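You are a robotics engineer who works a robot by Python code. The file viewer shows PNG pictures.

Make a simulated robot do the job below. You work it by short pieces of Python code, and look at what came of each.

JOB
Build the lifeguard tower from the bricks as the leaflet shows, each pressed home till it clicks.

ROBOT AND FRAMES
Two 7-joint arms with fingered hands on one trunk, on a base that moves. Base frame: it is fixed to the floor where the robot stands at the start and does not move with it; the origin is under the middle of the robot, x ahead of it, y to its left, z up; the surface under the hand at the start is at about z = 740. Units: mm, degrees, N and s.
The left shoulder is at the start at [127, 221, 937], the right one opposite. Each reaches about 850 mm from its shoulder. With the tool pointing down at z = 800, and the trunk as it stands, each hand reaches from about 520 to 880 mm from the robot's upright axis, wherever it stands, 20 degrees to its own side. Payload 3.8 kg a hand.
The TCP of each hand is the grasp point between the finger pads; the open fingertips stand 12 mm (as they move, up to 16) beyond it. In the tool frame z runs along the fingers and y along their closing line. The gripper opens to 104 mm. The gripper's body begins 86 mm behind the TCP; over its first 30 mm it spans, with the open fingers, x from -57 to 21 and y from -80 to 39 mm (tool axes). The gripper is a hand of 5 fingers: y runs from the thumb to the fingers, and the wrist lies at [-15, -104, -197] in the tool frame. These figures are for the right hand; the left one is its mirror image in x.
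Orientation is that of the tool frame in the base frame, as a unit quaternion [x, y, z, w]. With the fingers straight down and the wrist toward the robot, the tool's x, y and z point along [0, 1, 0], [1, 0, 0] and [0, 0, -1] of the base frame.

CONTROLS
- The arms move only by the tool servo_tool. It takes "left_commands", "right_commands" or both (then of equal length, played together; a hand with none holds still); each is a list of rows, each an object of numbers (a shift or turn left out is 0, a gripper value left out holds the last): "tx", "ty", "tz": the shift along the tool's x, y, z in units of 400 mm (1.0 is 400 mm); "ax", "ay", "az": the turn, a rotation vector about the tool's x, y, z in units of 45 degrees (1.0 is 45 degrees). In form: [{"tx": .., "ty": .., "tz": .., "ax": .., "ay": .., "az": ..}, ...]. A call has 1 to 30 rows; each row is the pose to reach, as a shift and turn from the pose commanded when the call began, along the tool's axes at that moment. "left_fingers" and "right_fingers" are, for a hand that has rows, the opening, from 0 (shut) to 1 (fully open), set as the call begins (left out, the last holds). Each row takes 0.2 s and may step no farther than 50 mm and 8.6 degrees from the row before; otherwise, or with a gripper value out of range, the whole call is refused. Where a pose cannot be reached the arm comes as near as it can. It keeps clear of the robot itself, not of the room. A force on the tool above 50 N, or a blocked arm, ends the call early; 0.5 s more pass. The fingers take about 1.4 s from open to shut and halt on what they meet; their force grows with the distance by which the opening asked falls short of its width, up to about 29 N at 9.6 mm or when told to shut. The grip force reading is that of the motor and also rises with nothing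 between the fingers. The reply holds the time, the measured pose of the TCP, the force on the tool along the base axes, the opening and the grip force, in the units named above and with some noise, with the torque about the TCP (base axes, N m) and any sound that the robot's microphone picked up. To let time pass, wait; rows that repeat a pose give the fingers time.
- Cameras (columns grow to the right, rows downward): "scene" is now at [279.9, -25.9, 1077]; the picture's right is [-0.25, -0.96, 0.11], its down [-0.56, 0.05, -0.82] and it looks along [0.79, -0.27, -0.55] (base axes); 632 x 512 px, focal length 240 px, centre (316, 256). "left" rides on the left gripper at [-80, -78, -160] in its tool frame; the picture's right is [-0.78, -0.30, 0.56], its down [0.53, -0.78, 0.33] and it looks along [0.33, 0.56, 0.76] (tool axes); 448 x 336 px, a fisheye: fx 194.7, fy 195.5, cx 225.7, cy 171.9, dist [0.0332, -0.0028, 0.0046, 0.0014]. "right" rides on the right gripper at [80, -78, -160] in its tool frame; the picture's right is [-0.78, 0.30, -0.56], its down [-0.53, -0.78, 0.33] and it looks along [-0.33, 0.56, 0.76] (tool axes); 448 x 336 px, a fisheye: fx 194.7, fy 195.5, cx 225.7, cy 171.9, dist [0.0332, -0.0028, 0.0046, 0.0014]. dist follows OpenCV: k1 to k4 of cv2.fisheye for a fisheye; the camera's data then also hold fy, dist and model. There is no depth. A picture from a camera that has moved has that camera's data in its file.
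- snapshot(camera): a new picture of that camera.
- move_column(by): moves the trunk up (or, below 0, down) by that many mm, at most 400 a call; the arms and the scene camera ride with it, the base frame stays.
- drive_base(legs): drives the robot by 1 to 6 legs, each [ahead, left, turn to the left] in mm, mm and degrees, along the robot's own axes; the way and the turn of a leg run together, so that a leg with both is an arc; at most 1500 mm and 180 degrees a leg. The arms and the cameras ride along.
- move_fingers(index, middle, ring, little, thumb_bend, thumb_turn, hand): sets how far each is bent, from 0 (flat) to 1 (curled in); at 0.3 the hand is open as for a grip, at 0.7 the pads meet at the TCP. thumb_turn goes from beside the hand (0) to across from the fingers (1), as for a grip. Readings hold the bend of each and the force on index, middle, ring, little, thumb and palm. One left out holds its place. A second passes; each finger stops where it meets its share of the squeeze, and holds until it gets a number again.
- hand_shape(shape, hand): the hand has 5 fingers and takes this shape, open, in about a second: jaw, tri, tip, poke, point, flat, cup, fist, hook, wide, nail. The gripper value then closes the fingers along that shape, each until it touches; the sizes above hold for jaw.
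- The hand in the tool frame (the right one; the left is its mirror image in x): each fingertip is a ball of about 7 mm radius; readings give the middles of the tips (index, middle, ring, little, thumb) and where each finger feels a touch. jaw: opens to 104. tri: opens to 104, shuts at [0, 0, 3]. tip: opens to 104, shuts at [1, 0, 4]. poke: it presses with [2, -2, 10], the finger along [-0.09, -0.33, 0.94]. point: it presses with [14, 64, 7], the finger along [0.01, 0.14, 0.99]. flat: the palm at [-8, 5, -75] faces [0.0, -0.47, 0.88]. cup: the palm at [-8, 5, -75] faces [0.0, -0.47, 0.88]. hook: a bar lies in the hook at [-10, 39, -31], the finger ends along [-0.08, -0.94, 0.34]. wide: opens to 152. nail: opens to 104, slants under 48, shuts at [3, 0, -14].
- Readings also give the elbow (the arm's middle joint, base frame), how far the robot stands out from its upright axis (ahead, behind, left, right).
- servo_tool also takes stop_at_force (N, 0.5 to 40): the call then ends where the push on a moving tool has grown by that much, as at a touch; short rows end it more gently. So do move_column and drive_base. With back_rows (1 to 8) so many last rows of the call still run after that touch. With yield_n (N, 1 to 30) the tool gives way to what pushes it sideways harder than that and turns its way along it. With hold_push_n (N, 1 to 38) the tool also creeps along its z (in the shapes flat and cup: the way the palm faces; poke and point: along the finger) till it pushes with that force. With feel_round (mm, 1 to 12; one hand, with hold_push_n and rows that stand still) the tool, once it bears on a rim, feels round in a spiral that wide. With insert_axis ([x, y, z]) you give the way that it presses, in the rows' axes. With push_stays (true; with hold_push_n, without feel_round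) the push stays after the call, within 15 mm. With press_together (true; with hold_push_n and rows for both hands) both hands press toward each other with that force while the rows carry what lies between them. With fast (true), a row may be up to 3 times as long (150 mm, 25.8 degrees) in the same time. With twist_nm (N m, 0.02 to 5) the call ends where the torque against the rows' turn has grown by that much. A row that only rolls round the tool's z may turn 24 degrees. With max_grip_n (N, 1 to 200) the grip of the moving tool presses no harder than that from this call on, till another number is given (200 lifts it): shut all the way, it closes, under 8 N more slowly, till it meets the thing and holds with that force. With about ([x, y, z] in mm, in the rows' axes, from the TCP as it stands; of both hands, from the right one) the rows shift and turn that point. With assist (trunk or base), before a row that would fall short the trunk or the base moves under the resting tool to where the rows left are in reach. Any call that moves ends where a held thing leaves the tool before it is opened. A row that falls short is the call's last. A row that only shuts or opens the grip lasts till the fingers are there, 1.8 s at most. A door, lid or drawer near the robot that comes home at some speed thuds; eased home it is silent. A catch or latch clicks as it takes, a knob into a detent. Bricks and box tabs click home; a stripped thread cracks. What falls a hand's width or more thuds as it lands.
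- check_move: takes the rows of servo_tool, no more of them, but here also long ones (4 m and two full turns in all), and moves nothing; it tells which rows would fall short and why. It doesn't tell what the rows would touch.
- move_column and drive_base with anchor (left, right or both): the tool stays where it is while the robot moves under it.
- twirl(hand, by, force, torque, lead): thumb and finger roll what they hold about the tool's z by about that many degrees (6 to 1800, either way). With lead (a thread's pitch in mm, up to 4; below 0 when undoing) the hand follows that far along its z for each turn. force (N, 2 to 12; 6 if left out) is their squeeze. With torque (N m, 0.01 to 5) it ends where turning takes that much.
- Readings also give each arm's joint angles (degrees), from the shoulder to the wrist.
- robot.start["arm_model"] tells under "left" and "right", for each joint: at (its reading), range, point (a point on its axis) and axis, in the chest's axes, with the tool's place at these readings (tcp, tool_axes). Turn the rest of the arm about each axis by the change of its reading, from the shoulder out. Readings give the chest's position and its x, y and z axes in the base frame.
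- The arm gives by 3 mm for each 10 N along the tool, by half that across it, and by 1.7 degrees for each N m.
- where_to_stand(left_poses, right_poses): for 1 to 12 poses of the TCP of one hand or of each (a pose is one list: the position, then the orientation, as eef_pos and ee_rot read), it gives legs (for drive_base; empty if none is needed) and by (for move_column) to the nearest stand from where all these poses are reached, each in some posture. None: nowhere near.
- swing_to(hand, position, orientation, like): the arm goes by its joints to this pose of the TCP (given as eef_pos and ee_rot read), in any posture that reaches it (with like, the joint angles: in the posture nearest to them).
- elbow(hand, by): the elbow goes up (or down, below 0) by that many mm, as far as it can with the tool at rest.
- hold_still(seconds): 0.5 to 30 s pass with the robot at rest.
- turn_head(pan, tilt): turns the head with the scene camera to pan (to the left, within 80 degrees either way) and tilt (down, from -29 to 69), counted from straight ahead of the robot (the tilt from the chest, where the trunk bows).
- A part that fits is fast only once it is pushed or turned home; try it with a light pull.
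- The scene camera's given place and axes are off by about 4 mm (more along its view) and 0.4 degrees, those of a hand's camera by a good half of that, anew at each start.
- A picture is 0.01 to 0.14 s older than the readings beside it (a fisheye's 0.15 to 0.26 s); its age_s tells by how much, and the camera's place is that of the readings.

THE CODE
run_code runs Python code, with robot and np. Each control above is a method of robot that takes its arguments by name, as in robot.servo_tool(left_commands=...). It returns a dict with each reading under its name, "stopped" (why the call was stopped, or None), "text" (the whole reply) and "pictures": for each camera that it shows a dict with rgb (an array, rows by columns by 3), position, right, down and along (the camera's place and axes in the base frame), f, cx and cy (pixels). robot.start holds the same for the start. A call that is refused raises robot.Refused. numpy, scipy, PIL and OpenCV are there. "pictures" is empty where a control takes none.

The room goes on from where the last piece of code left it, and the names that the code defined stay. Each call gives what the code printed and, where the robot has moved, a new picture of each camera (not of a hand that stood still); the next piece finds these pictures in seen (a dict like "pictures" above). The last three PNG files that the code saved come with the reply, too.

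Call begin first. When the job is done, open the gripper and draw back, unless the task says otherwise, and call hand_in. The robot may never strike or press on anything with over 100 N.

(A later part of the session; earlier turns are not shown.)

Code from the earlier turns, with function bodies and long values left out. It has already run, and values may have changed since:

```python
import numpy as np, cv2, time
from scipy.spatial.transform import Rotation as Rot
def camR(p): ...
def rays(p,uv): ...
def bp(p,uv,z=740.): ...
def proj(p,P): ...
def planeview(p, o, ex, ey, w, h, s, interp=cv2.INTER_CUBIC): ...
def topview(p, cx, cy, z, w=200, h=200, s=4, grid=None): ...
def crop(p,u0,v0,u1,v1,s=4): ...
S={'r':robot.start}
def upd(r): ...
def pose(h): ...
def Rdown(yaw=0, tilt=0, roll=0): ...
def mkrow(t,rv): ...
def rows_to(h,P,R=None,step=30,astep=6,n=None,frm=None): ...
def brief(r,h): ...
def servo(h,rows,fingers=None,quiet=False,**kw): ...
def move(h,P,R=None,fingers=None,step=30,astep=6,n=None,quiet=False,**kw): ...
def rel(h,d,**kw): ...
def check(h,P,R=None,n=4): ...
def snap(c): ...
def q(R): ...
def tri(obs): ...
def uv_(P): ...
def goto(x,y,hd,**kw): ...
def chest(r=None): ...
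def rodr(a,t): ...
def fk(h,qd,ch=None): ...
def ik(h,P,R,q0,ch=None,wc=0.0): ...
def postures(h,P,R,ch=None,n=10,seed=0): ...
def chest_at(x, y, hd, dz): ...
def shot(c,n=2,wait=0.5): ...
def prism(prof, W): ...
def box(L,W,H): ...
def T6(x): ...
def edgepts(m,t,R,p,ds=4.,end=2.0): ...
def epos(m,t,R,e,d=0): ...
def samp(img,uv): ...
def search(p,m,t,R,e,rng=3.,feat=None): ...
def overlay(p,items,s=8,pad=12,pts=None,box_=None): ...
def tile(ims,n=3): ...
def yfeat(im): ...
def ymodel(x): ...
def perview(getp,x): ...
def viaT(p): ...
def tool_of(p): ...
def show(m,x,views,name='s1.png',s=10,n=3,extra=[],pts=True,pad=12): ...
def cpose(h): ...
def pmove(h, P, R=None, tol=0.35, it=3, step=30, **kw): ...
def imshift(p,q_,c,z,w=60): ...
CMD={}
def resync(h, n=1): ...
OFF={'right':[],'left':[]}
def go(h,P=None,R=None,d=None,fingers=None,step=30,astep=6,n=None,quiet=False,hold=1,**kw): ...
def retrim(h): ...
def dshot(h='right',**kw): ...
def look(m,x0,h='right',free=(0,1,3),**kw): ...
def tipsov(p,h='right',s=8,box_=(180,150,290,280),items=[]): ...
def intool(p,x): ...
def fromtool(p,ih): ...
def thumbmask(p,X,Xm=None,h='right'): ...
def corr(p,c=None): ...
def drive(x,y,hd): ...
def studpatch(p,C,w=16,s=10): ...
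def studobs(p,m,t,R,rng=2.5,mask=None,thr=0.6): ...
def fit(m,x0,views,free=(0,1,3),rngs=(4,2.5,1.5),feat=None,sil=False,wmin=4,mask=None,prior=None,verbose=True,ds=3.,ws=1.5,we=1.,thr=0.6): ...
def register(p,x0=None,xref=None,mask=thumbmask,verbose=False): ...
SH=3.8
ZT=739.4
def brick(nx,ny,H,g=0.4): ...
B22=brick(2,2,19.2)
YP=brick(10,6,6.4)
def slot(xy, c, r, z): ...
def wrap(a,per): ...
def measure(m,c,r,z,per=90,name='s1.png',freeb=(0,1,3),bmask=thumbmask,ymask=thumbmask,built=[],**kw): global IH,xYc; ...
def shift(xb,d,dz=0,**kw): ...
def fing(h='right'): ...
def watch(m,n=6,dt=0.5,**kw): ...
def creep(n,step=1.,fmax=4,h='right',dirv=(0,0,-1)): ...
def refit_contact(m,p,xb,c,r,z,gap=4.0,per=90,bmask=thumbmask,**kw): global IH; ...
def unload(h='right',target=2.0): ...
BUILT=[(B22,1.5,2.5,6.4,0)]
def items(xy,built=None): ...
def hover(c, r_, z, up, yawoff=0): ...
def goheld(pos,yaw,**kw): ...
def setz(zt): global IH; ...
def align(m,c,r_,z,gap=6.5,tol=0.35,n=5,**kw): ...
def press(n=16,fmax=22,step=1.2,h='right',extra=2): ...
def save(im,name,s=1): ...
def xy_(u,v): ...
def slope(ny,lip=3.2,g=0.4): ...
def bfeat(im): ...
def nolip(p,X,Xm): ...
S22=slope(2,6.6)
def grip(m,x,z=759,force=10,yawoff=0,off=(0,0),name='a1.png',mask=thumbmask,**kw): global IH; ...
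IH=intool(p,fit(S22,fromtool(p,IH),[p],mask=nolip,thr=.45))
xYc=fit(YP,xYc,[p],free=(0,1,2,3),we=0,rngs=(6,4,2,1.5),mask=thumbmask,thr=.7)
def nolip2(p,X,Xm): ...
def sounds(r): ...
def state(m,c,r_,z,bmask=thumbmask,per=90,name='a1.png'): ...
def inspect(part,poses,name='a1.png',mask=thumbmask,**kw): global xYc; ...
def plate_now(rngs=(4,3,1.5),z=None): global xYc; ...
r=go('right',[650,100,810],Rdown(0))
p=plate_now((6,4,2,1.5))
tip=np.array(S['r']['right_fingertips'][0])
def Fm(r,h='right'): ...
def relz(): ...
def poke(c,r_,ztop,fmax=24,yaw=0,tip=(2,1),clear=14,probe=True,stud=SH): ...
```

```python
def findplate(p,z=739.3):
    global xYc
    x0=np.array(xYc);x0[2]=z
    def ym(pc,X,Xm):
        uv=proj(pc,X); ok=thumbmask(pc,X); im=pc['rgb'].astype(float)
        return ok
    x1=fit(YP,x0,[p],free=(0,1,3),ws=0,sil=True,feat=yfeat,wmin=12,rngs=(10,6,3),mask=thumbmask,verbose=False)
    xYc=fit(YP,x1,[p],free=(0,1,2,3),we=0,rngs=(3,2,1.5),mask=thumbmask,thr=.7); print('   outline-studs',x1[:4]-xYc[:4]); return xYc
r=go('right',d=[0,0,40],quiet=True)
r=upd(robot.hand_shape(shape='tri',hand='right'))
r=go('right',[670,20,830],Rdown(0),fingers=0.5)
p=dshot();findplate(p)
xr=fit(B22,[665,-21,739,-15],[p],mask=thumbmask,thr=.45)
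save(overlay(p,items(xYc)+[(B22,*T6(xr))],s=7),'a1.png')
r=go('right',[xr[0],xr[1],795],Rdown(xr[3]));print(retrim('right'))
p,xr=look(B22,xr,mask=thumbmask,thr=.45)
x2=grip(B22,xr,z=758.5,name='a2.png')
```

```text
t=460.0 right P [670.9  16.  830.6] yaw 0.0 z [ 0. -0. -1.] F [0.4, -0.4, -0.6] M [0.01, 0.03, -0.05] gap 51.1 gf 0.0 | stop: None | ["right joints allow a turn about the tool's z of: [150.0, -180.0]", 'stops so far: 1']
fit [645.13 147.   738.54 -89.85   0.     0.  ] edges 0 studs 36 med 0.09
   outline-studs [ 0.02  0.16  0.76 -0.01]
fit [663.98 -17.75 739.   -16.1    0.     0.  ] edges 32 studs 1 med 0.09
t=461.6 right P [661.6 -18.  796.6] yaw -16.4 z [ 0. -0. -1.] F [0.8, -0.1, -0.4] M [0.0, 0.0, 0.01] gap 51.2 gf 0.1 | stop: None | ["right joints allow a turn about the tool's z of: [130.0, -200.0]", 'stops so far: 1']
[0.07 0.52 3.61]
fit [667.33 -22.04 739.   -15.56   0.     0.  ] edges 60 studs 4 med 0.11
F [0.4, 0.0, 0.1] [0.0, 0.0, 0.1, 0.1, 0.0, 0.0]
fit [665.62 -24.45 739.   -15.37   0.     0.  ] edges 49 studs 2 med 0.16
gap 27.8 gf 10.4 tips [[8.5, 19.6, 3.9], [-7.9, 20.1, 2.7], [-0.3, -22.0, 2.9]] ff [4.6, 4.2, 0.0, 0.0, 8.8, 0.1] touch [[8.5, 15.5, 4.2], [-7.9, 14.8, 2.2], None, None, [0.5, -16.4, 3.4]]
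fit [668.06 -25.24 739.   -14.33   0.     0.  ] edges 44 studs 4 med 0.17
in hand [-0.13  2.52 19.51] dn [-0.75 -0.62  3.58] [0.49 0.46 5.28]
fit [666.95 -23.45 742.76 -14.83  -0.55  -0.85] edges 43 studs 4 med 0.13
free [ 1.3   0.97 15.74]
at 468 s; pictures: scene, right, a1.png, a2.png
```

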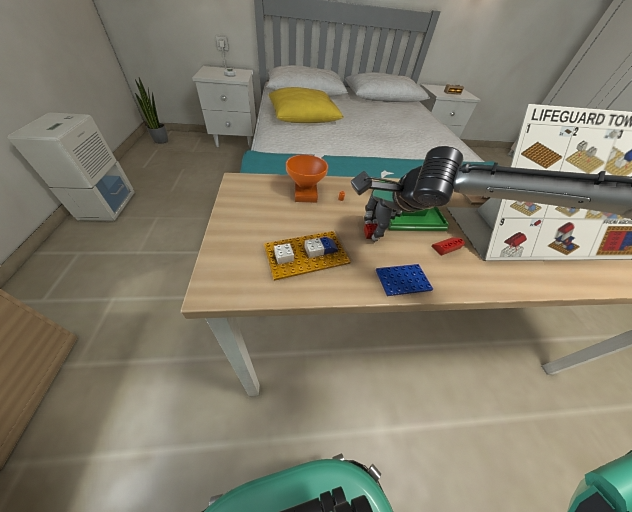

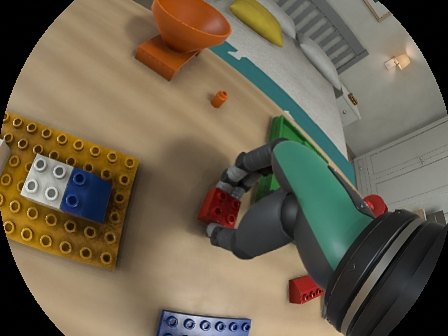

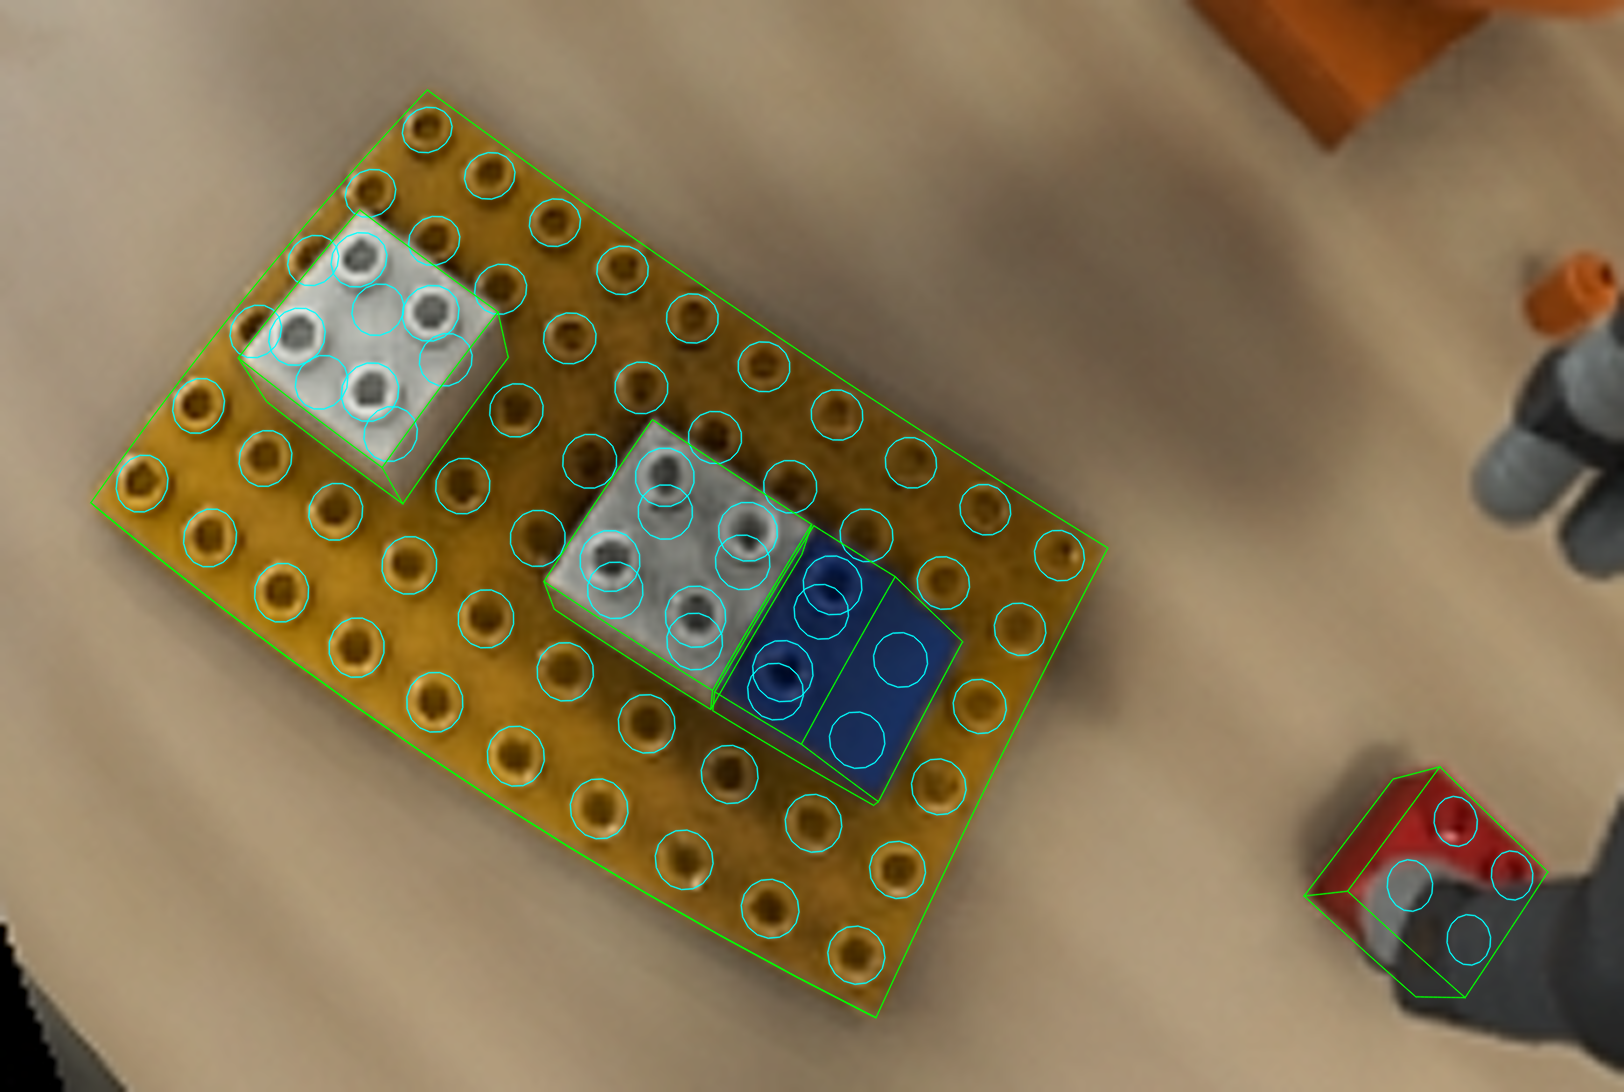

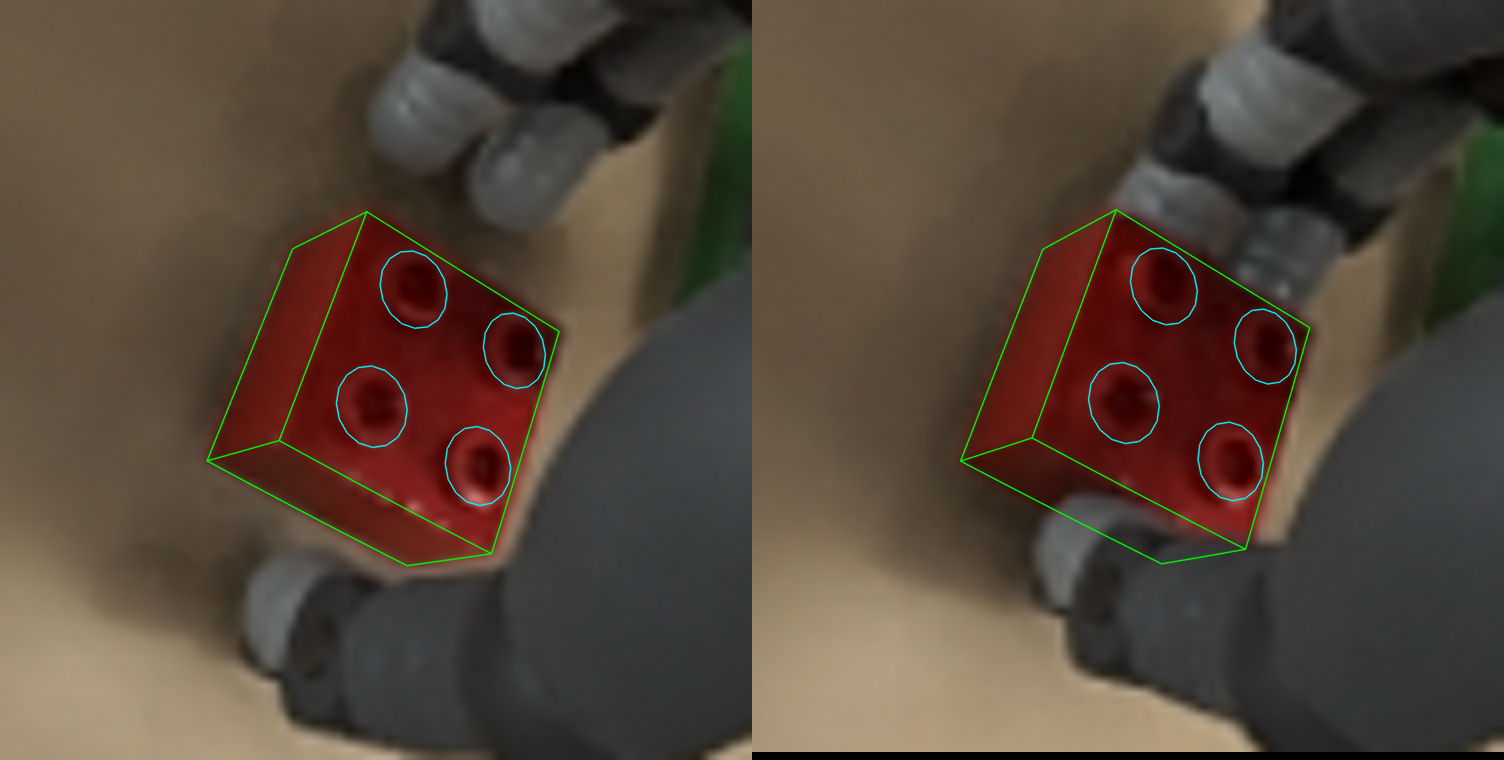

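```python
def go(h,P=None,R=None,d=None,fingers=None,step=30,astep=6,n=None,quiet=False,hold=1,**kw):
    P0,R0=CMD[h]; R=R0 if R is None else R; P=P0.copy() if P is None else np.array(P,float)
    if d is not None: P=P+np.array(d,float)
    rows=rows_to(h,P,R,step,astep,n,frm=CMD[h])
    if len(rows)+hold>30:
        mid=(P0+P)/2; Rm=R0@Rot.from_rotvec(Rot.from_matrix(R0.T@R).as_rotvec()/2).as_matrix()
        r=go(h,mid,Rm,fingers=fingers,step=step,astep=astep,quiet=True,hold=0,**kw)
        if r['stopped'] or 'out of reach' in r['text']: return r
        return go(h,P,R,step=step,astep=astep,quiet=quiet,hold=hold,**kw)
    r=servo(h,rows+rows[-1:]*hold,fingers,quiet=True,**kw)
    bad=bool(r['stopped']) or 'out of reach' in r['text'] or 'hold_push_n' in kw
    if bad: resync(h)
    else:
        CMD[h]=(P,R)
        if np.linalg.norm(r[h+'_contact_force'])<1.8 and np.linalg.norm(P-P0)>2.5 and hold: OFF[h]=(OFF[h]+[pose(h)[0]-P])[-5:]
    if bad or not quiet: brief(r,h)
    return r
def brief(r,h):
    P=np.array(r[h+'_eef_pos']);R=Rot.from_quat(r[h+'_ee_rot']).as_matrix()
    print('t=%.1f'%r['t'],h,'P',P,'yaw %.1f'%np.degrees(np.arctan2(R[1,1],R[0,1])),'z',np.round(R[:,2],2),'F',r[h+'_contact_force'],'gap',r[h+'_finger_gap'],'gf',r[h+'_grip_force'],'| stop:',r['stopped'],sounds(r))
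r=go('right',d=[0,0,30],step=10);resync('right')
setz(16.0)
tg=slot(xYc,1.5,2.5,25.6)
r=go('right',d=[0,0,35])
r=goheld([tg[0],tg[1],ZT+70],0);r=goheld([tg[0],tg[1],ZT+25.6+14],0,step=12);print(retrim('right'))
p=dshot();findplate(p)
p,xb,d=state(B22,1.5,2.5,25.6)
p,xb,d=align(B22,1.5,2.5,25.6,name='a1.png')
r=creep(10,fmax=4)
p,xb,d=state(B22,1.5,2.5,25.6)
```

```text
t=469.2 right P [665.1 -24.8 785. ] yaw -15.6 z [ 0.  0. -1.] F [-0.1, 0.5, -0.7] gap 27.8 gf 9.8 | stop: None []
t=470.0 right P [664.  -22.9 821. ] yaw -15.6 z [ 0.  0. -1.] F [-0.2, 0.0, 0.3] gap 27.8 gf 9.7 | stop: None []
t=472.2 right P [645.3 192.8 826.5] yaw -1.1 z [ 0. -0. -1.] F [0.6, 0.2, 0.1] gap 27.4 gf 10.5 | stop: None []
t=473.4 right P [645.5 195.7 795.1] yaw -1.0 z [ 0.  0. -1.] F [0.2, 0.5, 0.6] gap 27.4 gf 10.2 | stop: None []
[0.47 0.62 0.41]
fit [644.86 143.82 740.14 -89.64   0.     0.  ] edges 0 studs 15 med 0.09
   outline-studs [ 0.23 -1.04 -0.84 -0.12]
fit [644.86 143.81 740.06 -89.66   0.     0.  ] edges 0 studs 16 med 0.10
   studs 4 target-held [ -0.77  -3.82 -13.74   0.25] tilt [-0.04  0.12] in hand [ 1.62  0.77 16.  ]
   edges 42 target-held [ -1.09  -3.27 -13.74   1.17] tilt [-0.04  0.12] in hand [ 1.07  1.09 16.  ]
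   both 45 target-held [ -0.97  -3.45 -13.74   0.91] tilt [-0.04  0.12] in hand [ 1.25  0.97 16.  ]
  6dof off [ 1.52  3.13 13.11] yaw -0.8 tilt [ 0.01 -0.55]
fit [644.82 143.86 740.08 -89.65   0.     0.  ] edges 0 studs 16 med 0.07
   studs 4 target-held [ -0.78  -3.68 -13.72  -0.01] tilt [-0.04  0.12] in hand [ 1.53  0.74 16.  ]
   edges 43 target-held [ -1.09  -3.2  -13.72   1.12] tilt [-0.04  0.12] in hand [ 1.06  1.05 16.  ]
   both 46 target-held [ -0.94  -3.41 -13.72   0.74] tilt [-0.04  0.12] in hand [ 1.26  0.9  16.  ]
fit [645.41 143.66 740.21 -89.71   0.     0.  ] edges 0 studs 14 med 0.06
   studs 4 target-held [ 0.81 -0.47 -6.37 -0.84] tilt [-0.1   0.13] in hand [ 1.54  0.73 16.  ]
   edges 43 target-held [ 0.38  0.01 -6.37  0.14] tilt [-0.1   0.13] in hand [ 1.06  1.16 16.  ]
   both 47 target-held [ 0.76 -0.46 -6.37 -0.44] tilt [-0.1   0.13] in hand [ 1.53  0.78 16.  ]
fit [645.02 144.64 740.3  -89.65   0.     0.  ] edges 0 studs 15 med 0.09
   studs 4 target-held [-0.2   0.87 -6.28 -0.32] tilt [-0.08  0.2 ] in hand [ 1.54  0.71 16.  ]
   edges 42 target-held [-0.73  1.45 -6.28  0.4 ] tilt [-0.08  0.2 ] in hand [ 0.97  1.25 16.  ]
   both 44 target-held [-0.44  1.25 -6.28  0.45] tilt [-0.08  0.2 ] in hand [ 1.17  0.95 16.  ]
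fit [645.79 144.98 739.42 -89.71   0.     0.  ] edges 0 studs 13 med 0.08
   studs 4 target-held [ 0.97  0.23 -7.16 -0.71] tilt [-0.18  0.12] in hand [ 1.55  0.69 16.  ]
   edges 43 target-held [ 0.42  0.84 -7.16  0.  ] tilt [-0.18  0.12] in hand [ 0.95  1.24 16.  ]
   both 44 target-held [ 0.76  0.6  -7.16 -0.17] tilt [-0.18  0.12] in hand [ 1.19  0.9  16.  ]
fit [646.39 145.56 739.62 -89.68   0.     0.  ] edges 0 studs 13 med 0.08
   studs 4 target-held [ 0.78  0.6  -6.96 -1.61] tilt [-0.18  0.12] in hand [ 1.29  0.86 16.  ]
   edges 43 target-held [ 0.35  0.92 -6.96 -0.86] tilt [-0.18  0.12] in hand [ 0.96  1.29 16.  ]
   both 44 target-held [ 0.68  0.66 -6.96 -1.2 ] tilt [-0.18  0.12] in hand [ 1.23  0.95 16.  ]
  z 787.2 meas 786.0 F [ 0.17  0.05 -0.07] M [-0.01, -0.01, 0.04] gap 26.7 []
  z 786.2 meas 784.6 F [ 0.22 -0.07 -0.01] M [-0.02, 0.01, -0.02] gap 26.7 []
  z 785.2 meas 783.5 F [ 0.17  0.19 -0.17] M [0.0, 0.04, 0.03] gap 26.7 []
  z 784.2 meas 783.6 F [-0.23  0.04 -0.24] M [0.0, 0.0, 0.0] gap 26.7 []
  z 783.2 meas 783.3 F [-0.11  0.1   1.29] M [-0.01, -0.03, 0.01] gap 26.7 []
  z 782.2 meas 782.9 F [ 0.9  -0.71  4.03] M [-0.04, 0.0, -0.01] gap 26.7 []
fit [646.12 144.76 738.36 -89.74   0.     0.  ] edges 0 studs 12 med 0.04
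   studs 4 target-held [-0.03 -1.05 -2.22 -0.13] tilt [-0.06  0.05] in hand [ 1.59  0.87 16.  ]
   edges 41 target-held [-0.53 -0.25 -2.22  1.23] tilt [-0.06  0.05] in hand [ 0.8   1.39 16.  ]
   both 45 target-held [-0.19 -0.86 -2.22  0.32] tilt [-0.06  0.05] in hand [ 1.39  1.03 16.  ]
  6dof off [ 2.   -0.23  0.82] yaw -0.6 tilt [-0.04 -2.69]
at 485 s; pictures: scene, right, a1.png
```

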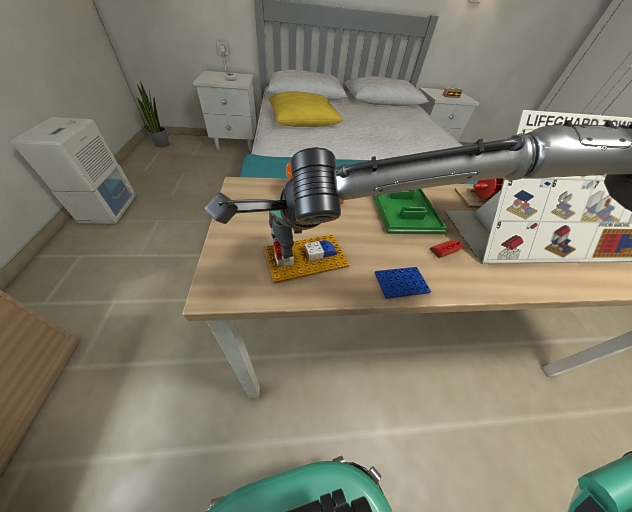

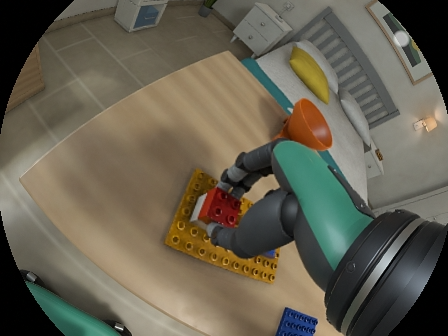

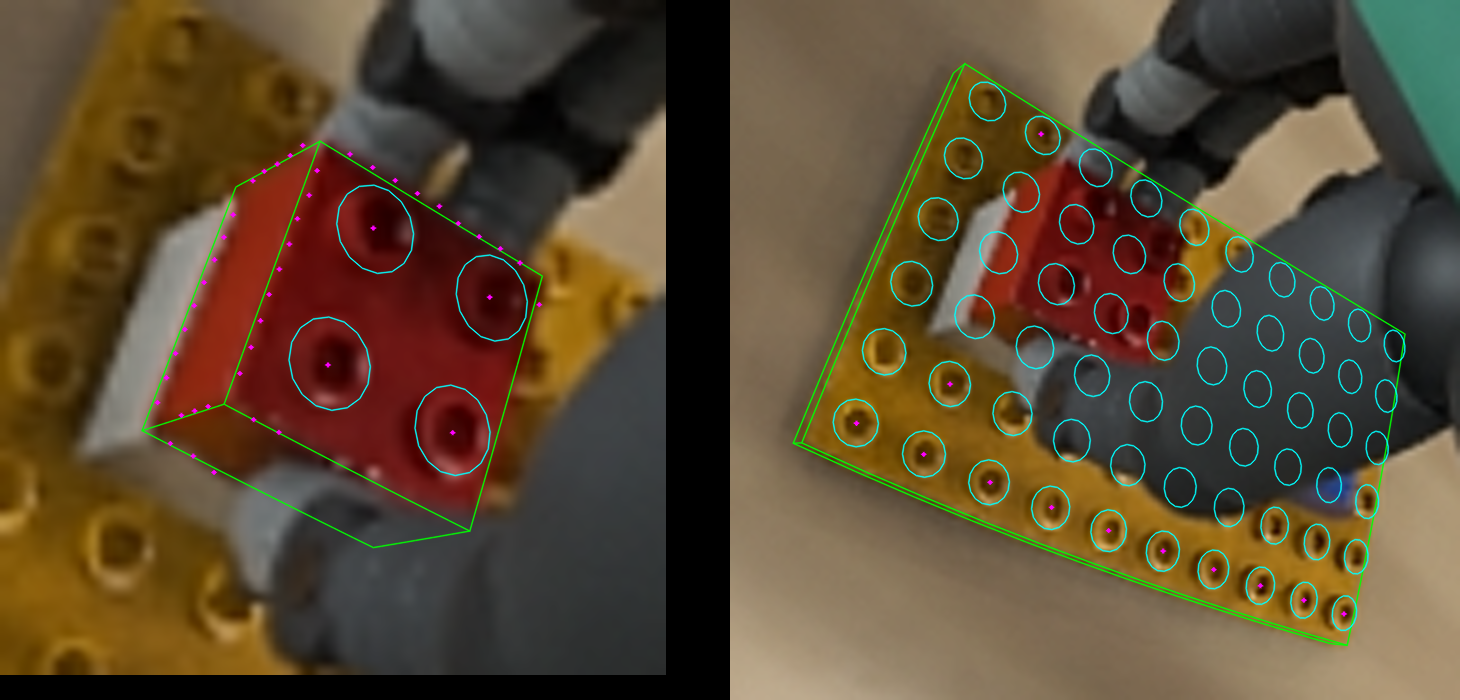

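```python
def press(n=16,fmax=22,step=1.2,h='right',extra=1,lat=0.12):
    clicks=0;after=0;F=np.zeros(3)
    for i in range(n):
        l=np.where(np.abs(F[:2])>0.8,F[:2],0)*lat
        r=go(h,d=[l[0],l[1],-step],quiet=True,hold=2); F=Fm(r,h); sd=sounds(r)
        print('  z %.1f'%CMD[h][0][2],'meas %.1f'%pose(h)[0][2],'F',F,'M',r[h+'_moment'],'gap',r[h+'_finger_gap'],sd)
        if any('click' in s_ for s_ in sd): clicks+=1
        if clicks: after+=1
        if F[2]>fmax or r['stopped'] or np.hypot(F[0],F[1])>9 or after>extra: break
    return clicks
r=go('right',fingers=0.0,max_grip_n=17,hold=2,quiet=True)
k=press(n=14,fmax=17)
p,xb,d=state(B22,1.5,2.5,25.6)
```

```text
z 781.0 meas 783.7 F [ 1.26 -0.83  5.47] M [-0.02, -0.02, 0.02] gap 26.4 []
  z 779.8 meas 783.6 F [-0.46 -0.99  6.22] M [-0.02, -0.01, -0.02] gap 26.3 []
  z 778.6 meas 783.5 F [-0.59  0.    7.53] M [0.02, -0.04, 0.01] gap 26.3 []
  z 777.4 meas 781.5 F [-1.25 -0.83  9.55] M [-0.01, 0.01, -0.02] gap 26.3 []
  z 776.2 meas 781.4 F [-0.16 -0.79 10.23] M [-0.02, 0.0, 0.04] gap 26.4 []
  z 775.0 meas 781.4 F [ 0.71 -0.08 11.22] M [0.01, 0.0, -0.01] gap 26.4 []
  z 773.8 meas 781.2 F [ 0.82 -0.53 12.63] M [0.0, -0.01, 0.02] gap 26.4 []
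  z 772.6 meas 780.5 F [ 0.43 -0.59 15.92] M [-0.02, 0.01, 0.01] gap 26.1 []
  z 771.4 meas 780.3 F [ 0.04 -0.07 17.02] M [0.04, 0.04, -0.01] gap 26.2 []
fit [646.12 144.76 738.36 -89.74   0.     0.  ] edges 0 studs 0 med 0.00
   studs 3 target-held [-0.6  -0.26  8.57  0.32] tilt [-0.02 -0.46] in hand [ 1.1   1.21 16.  ]
   edges 41 target-held [-0.76  0.44  8.57  1.33] tilt [-0.02 -0.46] in hand [ 0.41  1.39 16.  ]
   both 45 target-held [-0.79  0.18  8.57  0.43] tilt [-0.02 -0.46] in hand [ 0.67  1.4  16.  ]
  6dof off [ 2.05 -0.85 -9.94] yaw -0.4 tilt [ 0.39 -2.31]
at 493 s; pictures: scene, a1.png
```

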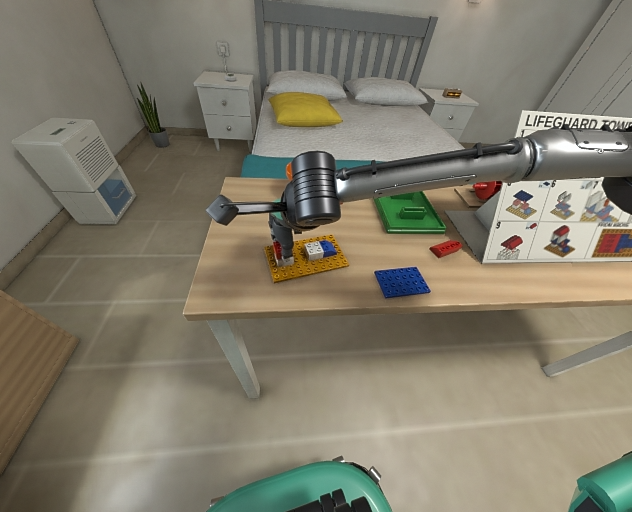

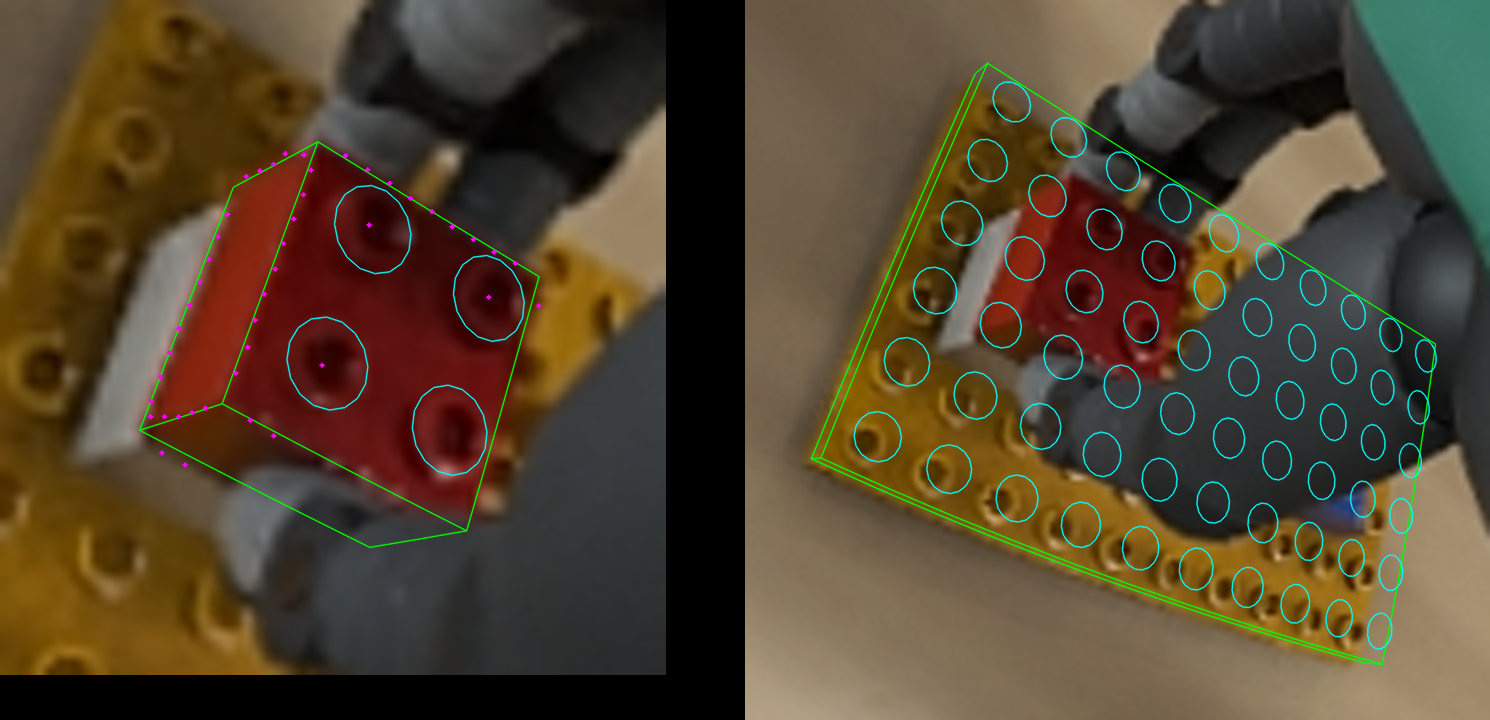

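```python
def measure(m,c,r,z,per=90,name='a1.png',freeb=(0,1,3),bmask=thumbmask,ymask=thumbmask,p=None,short=True,**kw):
    global xYc,IH
    p=shot('right') if p is None else p; x0=np.array(xYc); x0[2]=739.3
    x1=fit(YP,x0,[p],free=(0,1,2,3),we=0,rngs=(4,2,1.5),mask=ymask,thr=.7,verbose=False); ns=len(fit.D[0][2])
    if ns<7: print('few plate studs',ns); findplate(p); x1=xYc; ns=len(fit.D[0][2])
    xYc=x1; imY=overlay(p,[(YP,*T6(xYc))],s=5,pts=fit.D[0][2])
    tg=slot(xYc,c,r,z); x0=fromtool(p,IH); o=[]
    for lab,k in (('studs',dict(we=0)),('edges',dict(ws=0)),('both',dict(ws=2.5))):
        xb=fit(m,x0,[p],free=freeb,mask=bmask,rngs=(2.5,2,1.5),verbose=False,thr=.45,**k,**kw)
        o.append('%s %d %s'%(lab,len(fit.D[0][2]),np.r_[tg[:2]-xb[:2],wrap(tg[3]-xb[3],per)]))
    IH=intool(p,xb); print('  plate',xYc[:4],ns,'gap %.1f'%(xb[2]-tg[2]),' | '.join(o),'ih',IH[0])
    save(tile([overlay(p,[(m,*T6(xb))],s=int(min(10,900/(np.ptp(m['V'],axis=0).max()*1.3+30))),pad=15,pts=fit.D[0][2]),imY],2),name)
    return p,xb,np.r_[tg[:3]-xb[:3],wrap(tg[3]-xb[3],per)]
p,xb,d=state(B22,1.5,2.5,25.6)
def rfeat(im): return im[...,0:1]-im[...,1:2]*1.5
tg=slot(xYc,1.5,2.5,25.6)
save(tile([overlay(p,[(B22,*T6(slot(xYc,1.5,2.5,6.4))),(B22,*T6(tg+[0,0,dz,0]))],s=11,box_=(185,180,255,240)) for dz in (0,2.5)],2),'a2.png')
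```

```text
plate [646.23 144.25 738.33 -89.66] 13 gap 0.1 studs 3 [-1.4  -0.29  0.67] | edges 41 [-1.52  0.49  1.38] | both 45 [-1.6   0.23  0.53] ih [ 0.66  1.45 16.  ]
  6dof off [ 2.78 -0.91 -1.32] yaw -0.5 tilt [ 0.46 -1.83]
at 493 s; pictures: scene, a1.png, a2.png
```

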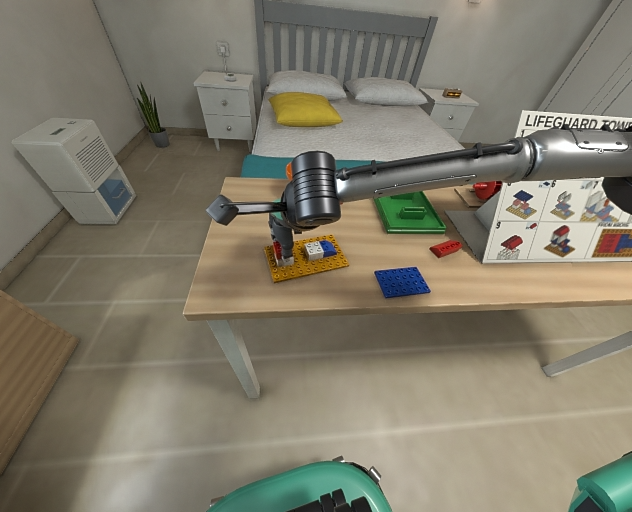

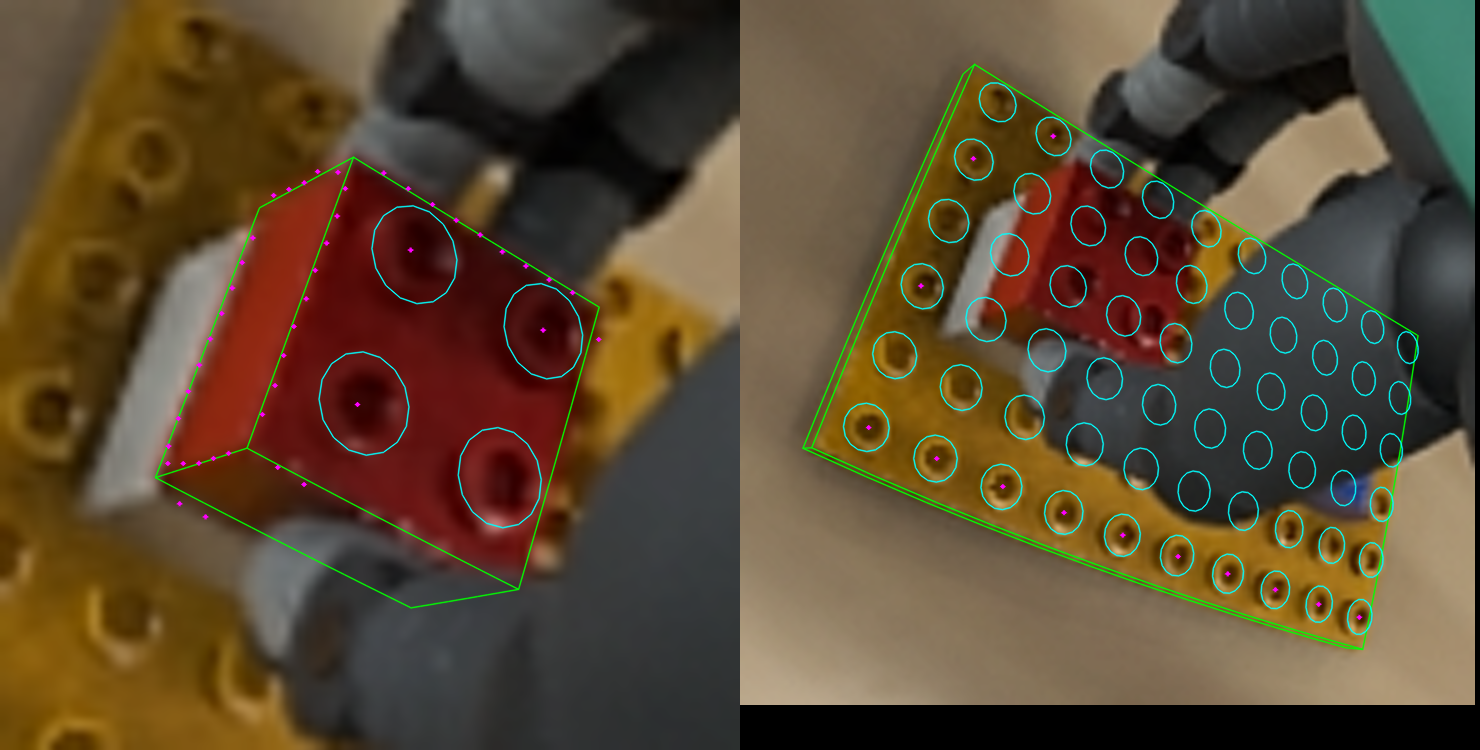

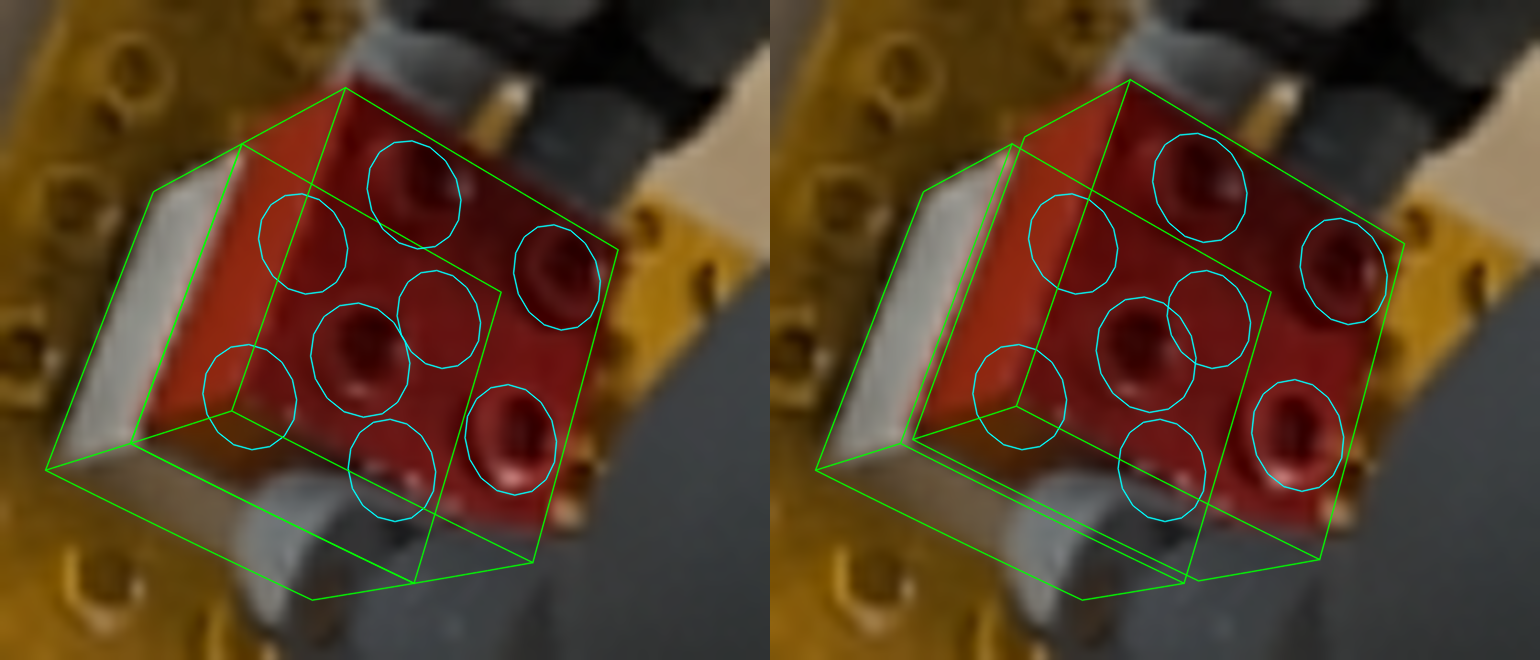

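```python
r=go('right',fingers=0.0,max_grip_n=24,hold=2,quiet=True)
k=press(n=10,fmax=26)
p,xb,d=state(B22,1.5,2.5,25.6);fing()
```

```text
z 770.2 meas 780.1 F [ 0.27  0.02 19.23] M [0.03, 0.04, -0.02] gap 24.8 []
  z 769.0 meas 780.3 F [-0.1  -1.02 21.17] M [0.0, -0.02, -0.04] gap 25.0 []
  z 767.8 meas 780.0 F [-1.54  0.02 24.94] M [0.03, 0.03, -0.02] gap 25.1 []
  z 766.6 meas 779.8 F [-0.92 -1.19 26.82] M [0.02, 0.03, -0.09] gap 25.2 []
  plate [644.87 145.09 738.48 -89.71] 13 gap 0.2 studs 3 [-1.64 -0.57 -0.29] | edges 40 [-1.96  0.23  0.16] | both 43 [-1.98  0.13 -0.12] ih [ 0.    2.19 16.01]
  6dof off [ 2.51 -0.19 -0.18] yaw 0.4 tilt [ 0.69 -1.8 ]
gap 25.2 gf 24.4 tips [[9.3, 18.0, 4.1], [-8.7, 18.6, 2.8], [0.4, -20.9, 1.9]] ff [13.4, 13.7, 0.0, 0.0, 27.9, 0.0] touch [[8.8, 13.9, 3.4], [-9.4, 15.9, 3.1], None, None, [-0.4, -17.5, 2.8]]
at 497 s; pictures: scene, a1.png
```

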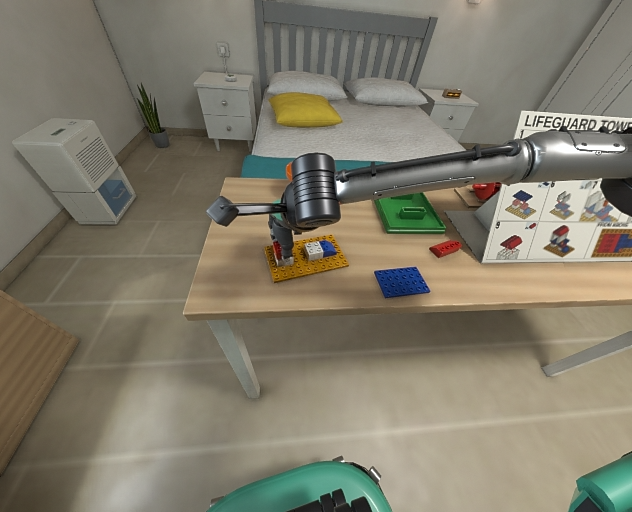

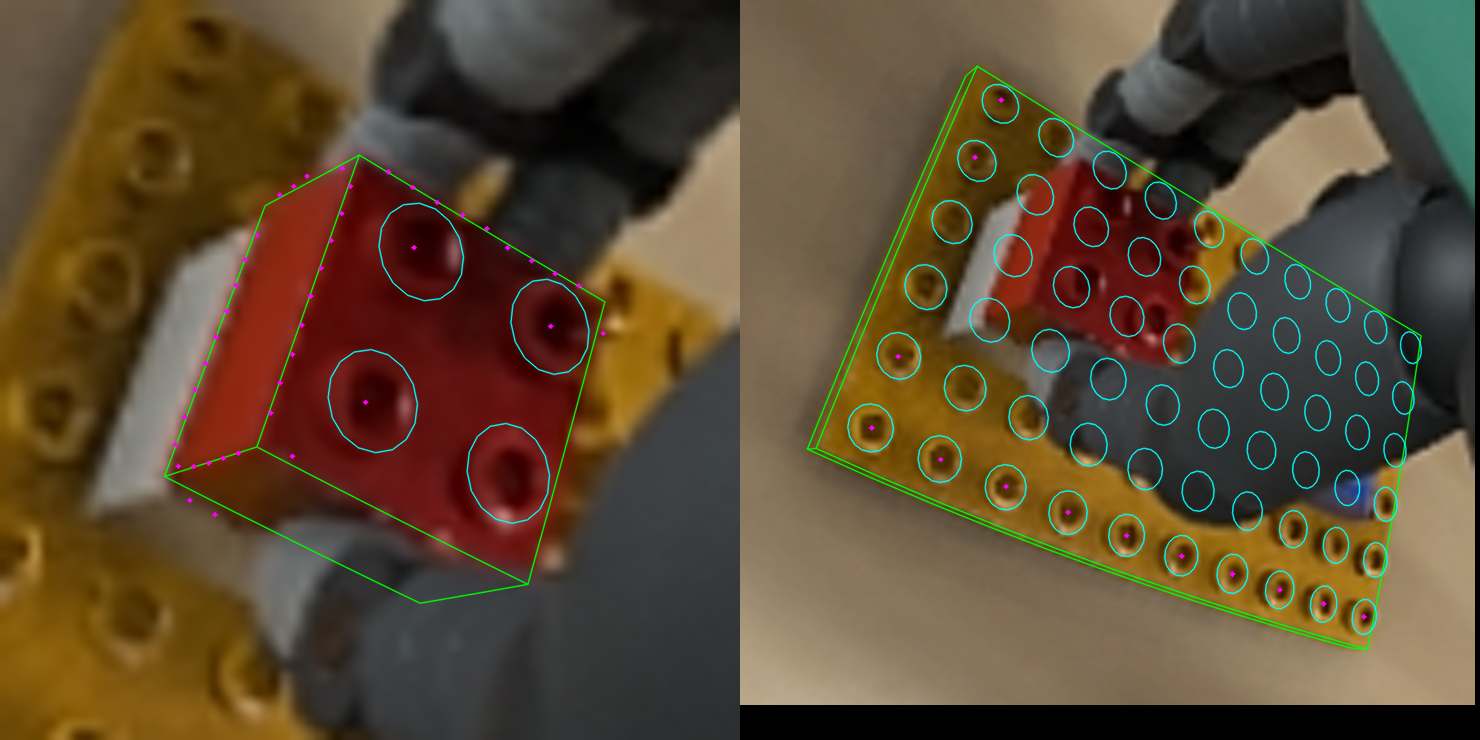

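```python
def unload(h='right',target=1.0):
    for i in range(12):
        F=Fm(S['r'],h)
        if F[2]<target+1: break
        l=np.where(np.abs(F[:2])>0.8,F[:2],0)*0.1
        go(h,d=[l[0],l[1],min(5,max(1,(F[2]-target)*0.42))],quiet=True,hold=2)
    print('unloaded',F,sounds(S['r']))
unload(target=3)
r=go('right',fingers=0.0,max_grip_n=10,hold=2,quiet=True)
p,xb,d=measure(B22,1.5,2.5,25.6)
xb,d=refit_contact(B22,p,xb,1.5,2.5,25.6,gap=3.8)
r=go('right',d=[0,0,5],quiet=True)
def align(m,c,r_,z,gap=6.0,tol=0.45,n=5,off=(0,0),**kw):
    for i in range(n):
        p,xb,d=measure(m,c,r_,z,**kw); d[:2]+=off
        dz=d[2]+gap
        if np.hypot(d[0],d[1])<tol and abs(d[3])<(0.9 if np.ptp(m['V'],axis=0).max()<40 else 0.45) and abs(dz)<1.2: break
        if i==n-1: break
        k=1 if np.hypot(d[0],d[1])>1.5 else .85
        shift(xb,d*[k,k,0,k],dz=dz+3,quiet=True,step=8,hold=0); go('right',d=[0,0,-3],n=3,quiet=True)
    return p,xb,d
p,xb,d=align(B22,1.5,2.5,25.6)
r=creep(10,fmax=4)
p,xb,d=state(B22,1.5,2.5,25.6)
```

```text
unloaded [0.92 0.46 3.61] []
  plate [644.19 144.44 738.88 -89.53] 12 gap 1.5 studs 4 [-0.41 -0.61  0.27] | edges 41 [-0.91  0.07  1.32] | both 44 [-0.78 -0.12  0.83] ih [ 0.78  1.17 16.01]
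   studs target-held [ 0.68 -1.84 -3.8   0.28] [ 2.46 -0.33 13.71]
   edges target-held [ 0.43 -0.87 -3.8   1.67] [ 1.5  -0.06 13.71]
   both target-held [ 0.31 -1.02 -3.8   0.92] [ 1.65  0.07 13.71]
  plate [644.14 143.92 739.41 -89.44] 14 gap 5.9 studs 3 [-0.51 -1.6  -0.54] | edges 39 [-0.63 -0.85  1.45] | both 43 [-0.61 -1.17  0.63] ih [ 2.22 -0.04 13.71]
  plate [644.22 144.02 739.09 -89.47] 12 gap 5.3 studs 3 [ 1.19  0.51 -1.94] | edges 41 [ 1.07  1.51 -0.08] | both 41 [ 1.15  0.67 -1.24] ih [ 2.12  0.02 13.71]
  plate [644.44 143.4  739.61 -89.39] 14 gap 5.9 studs 3 [ 0.91  0.02 -0.89] | edges 42 [0.95 0.9  1.04] | both 43 [ 0.91  0.07 -0.22] ih [ 2.18 -0.06 13.71]
  plate [644.8  144.08 739.6  -89.49] 16 gap 5.5 studs 3 [-0.51 -0.49 -0.98] | edges 40 [-0.5   0.17  0.65] | both 43 [-0.5  -0.49 -0.52] ih [ 2.23 -0.08 13.71]
  plate [644.07 144.24 739.58 -89.5 ] 14 gap 7.1 studs 3 [ 0.25  0.72 -0.59] | edges 42 [0.29 1.74 1.91] | both 46 [0.29 0.96 0.78] ih [ 1.94 -0.07 13.71]
  z 784.5 meas 784.7 F [-0.02 -0.05 -0.5 ] M [-0.03, 0.02, -0.01] gap 26.0 []
  z 783.5 meas 783.0 F [ 0.01  0.11 -0.05] M [-0.02, 0.0, -0.04] gap 25.6 []
  z 782.5 meas 781.9 F [0.42 0.4  0.31] M [-0.02, -0.03, -0.02] gap 25.6 []
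  z 781.5 meas 781.8 F [-0.43 -0.45  1.01] M [0.0, -0.02, 0.02] gap 25.6 []
  z 780.5 meas 781.3 F [ 0.28 -0.29  3.  ] M [-0.01, 0.01, 0.05] gap 26.5 []
  z 779.5 meas 780.9 F [-0.48 -0.09  3.96] M [0.0, 0.04, 0.05] gap 26.4 []
  z 778.5 meas 779.5 F [-0.6   0.69  5.89] M [0.03, -0.02, 0.05] gap 26.6 []
  plate [644.2  144.   737.44 -90.02] 12 gap 2.4 studs 3 [-0.38  0.51 -0.92] | edges 41 [-0.39  0.83  0.75] | both 44 [-0.38  0.52 -0.48] ih [ 1.61 -0.65 13.7 ]
  6dof off [ 2.55 -1.28 -0.72] yaw 1.2 tilt [ 3.33 -1.29]
at 516 s; pictures: scene, a1.png
```

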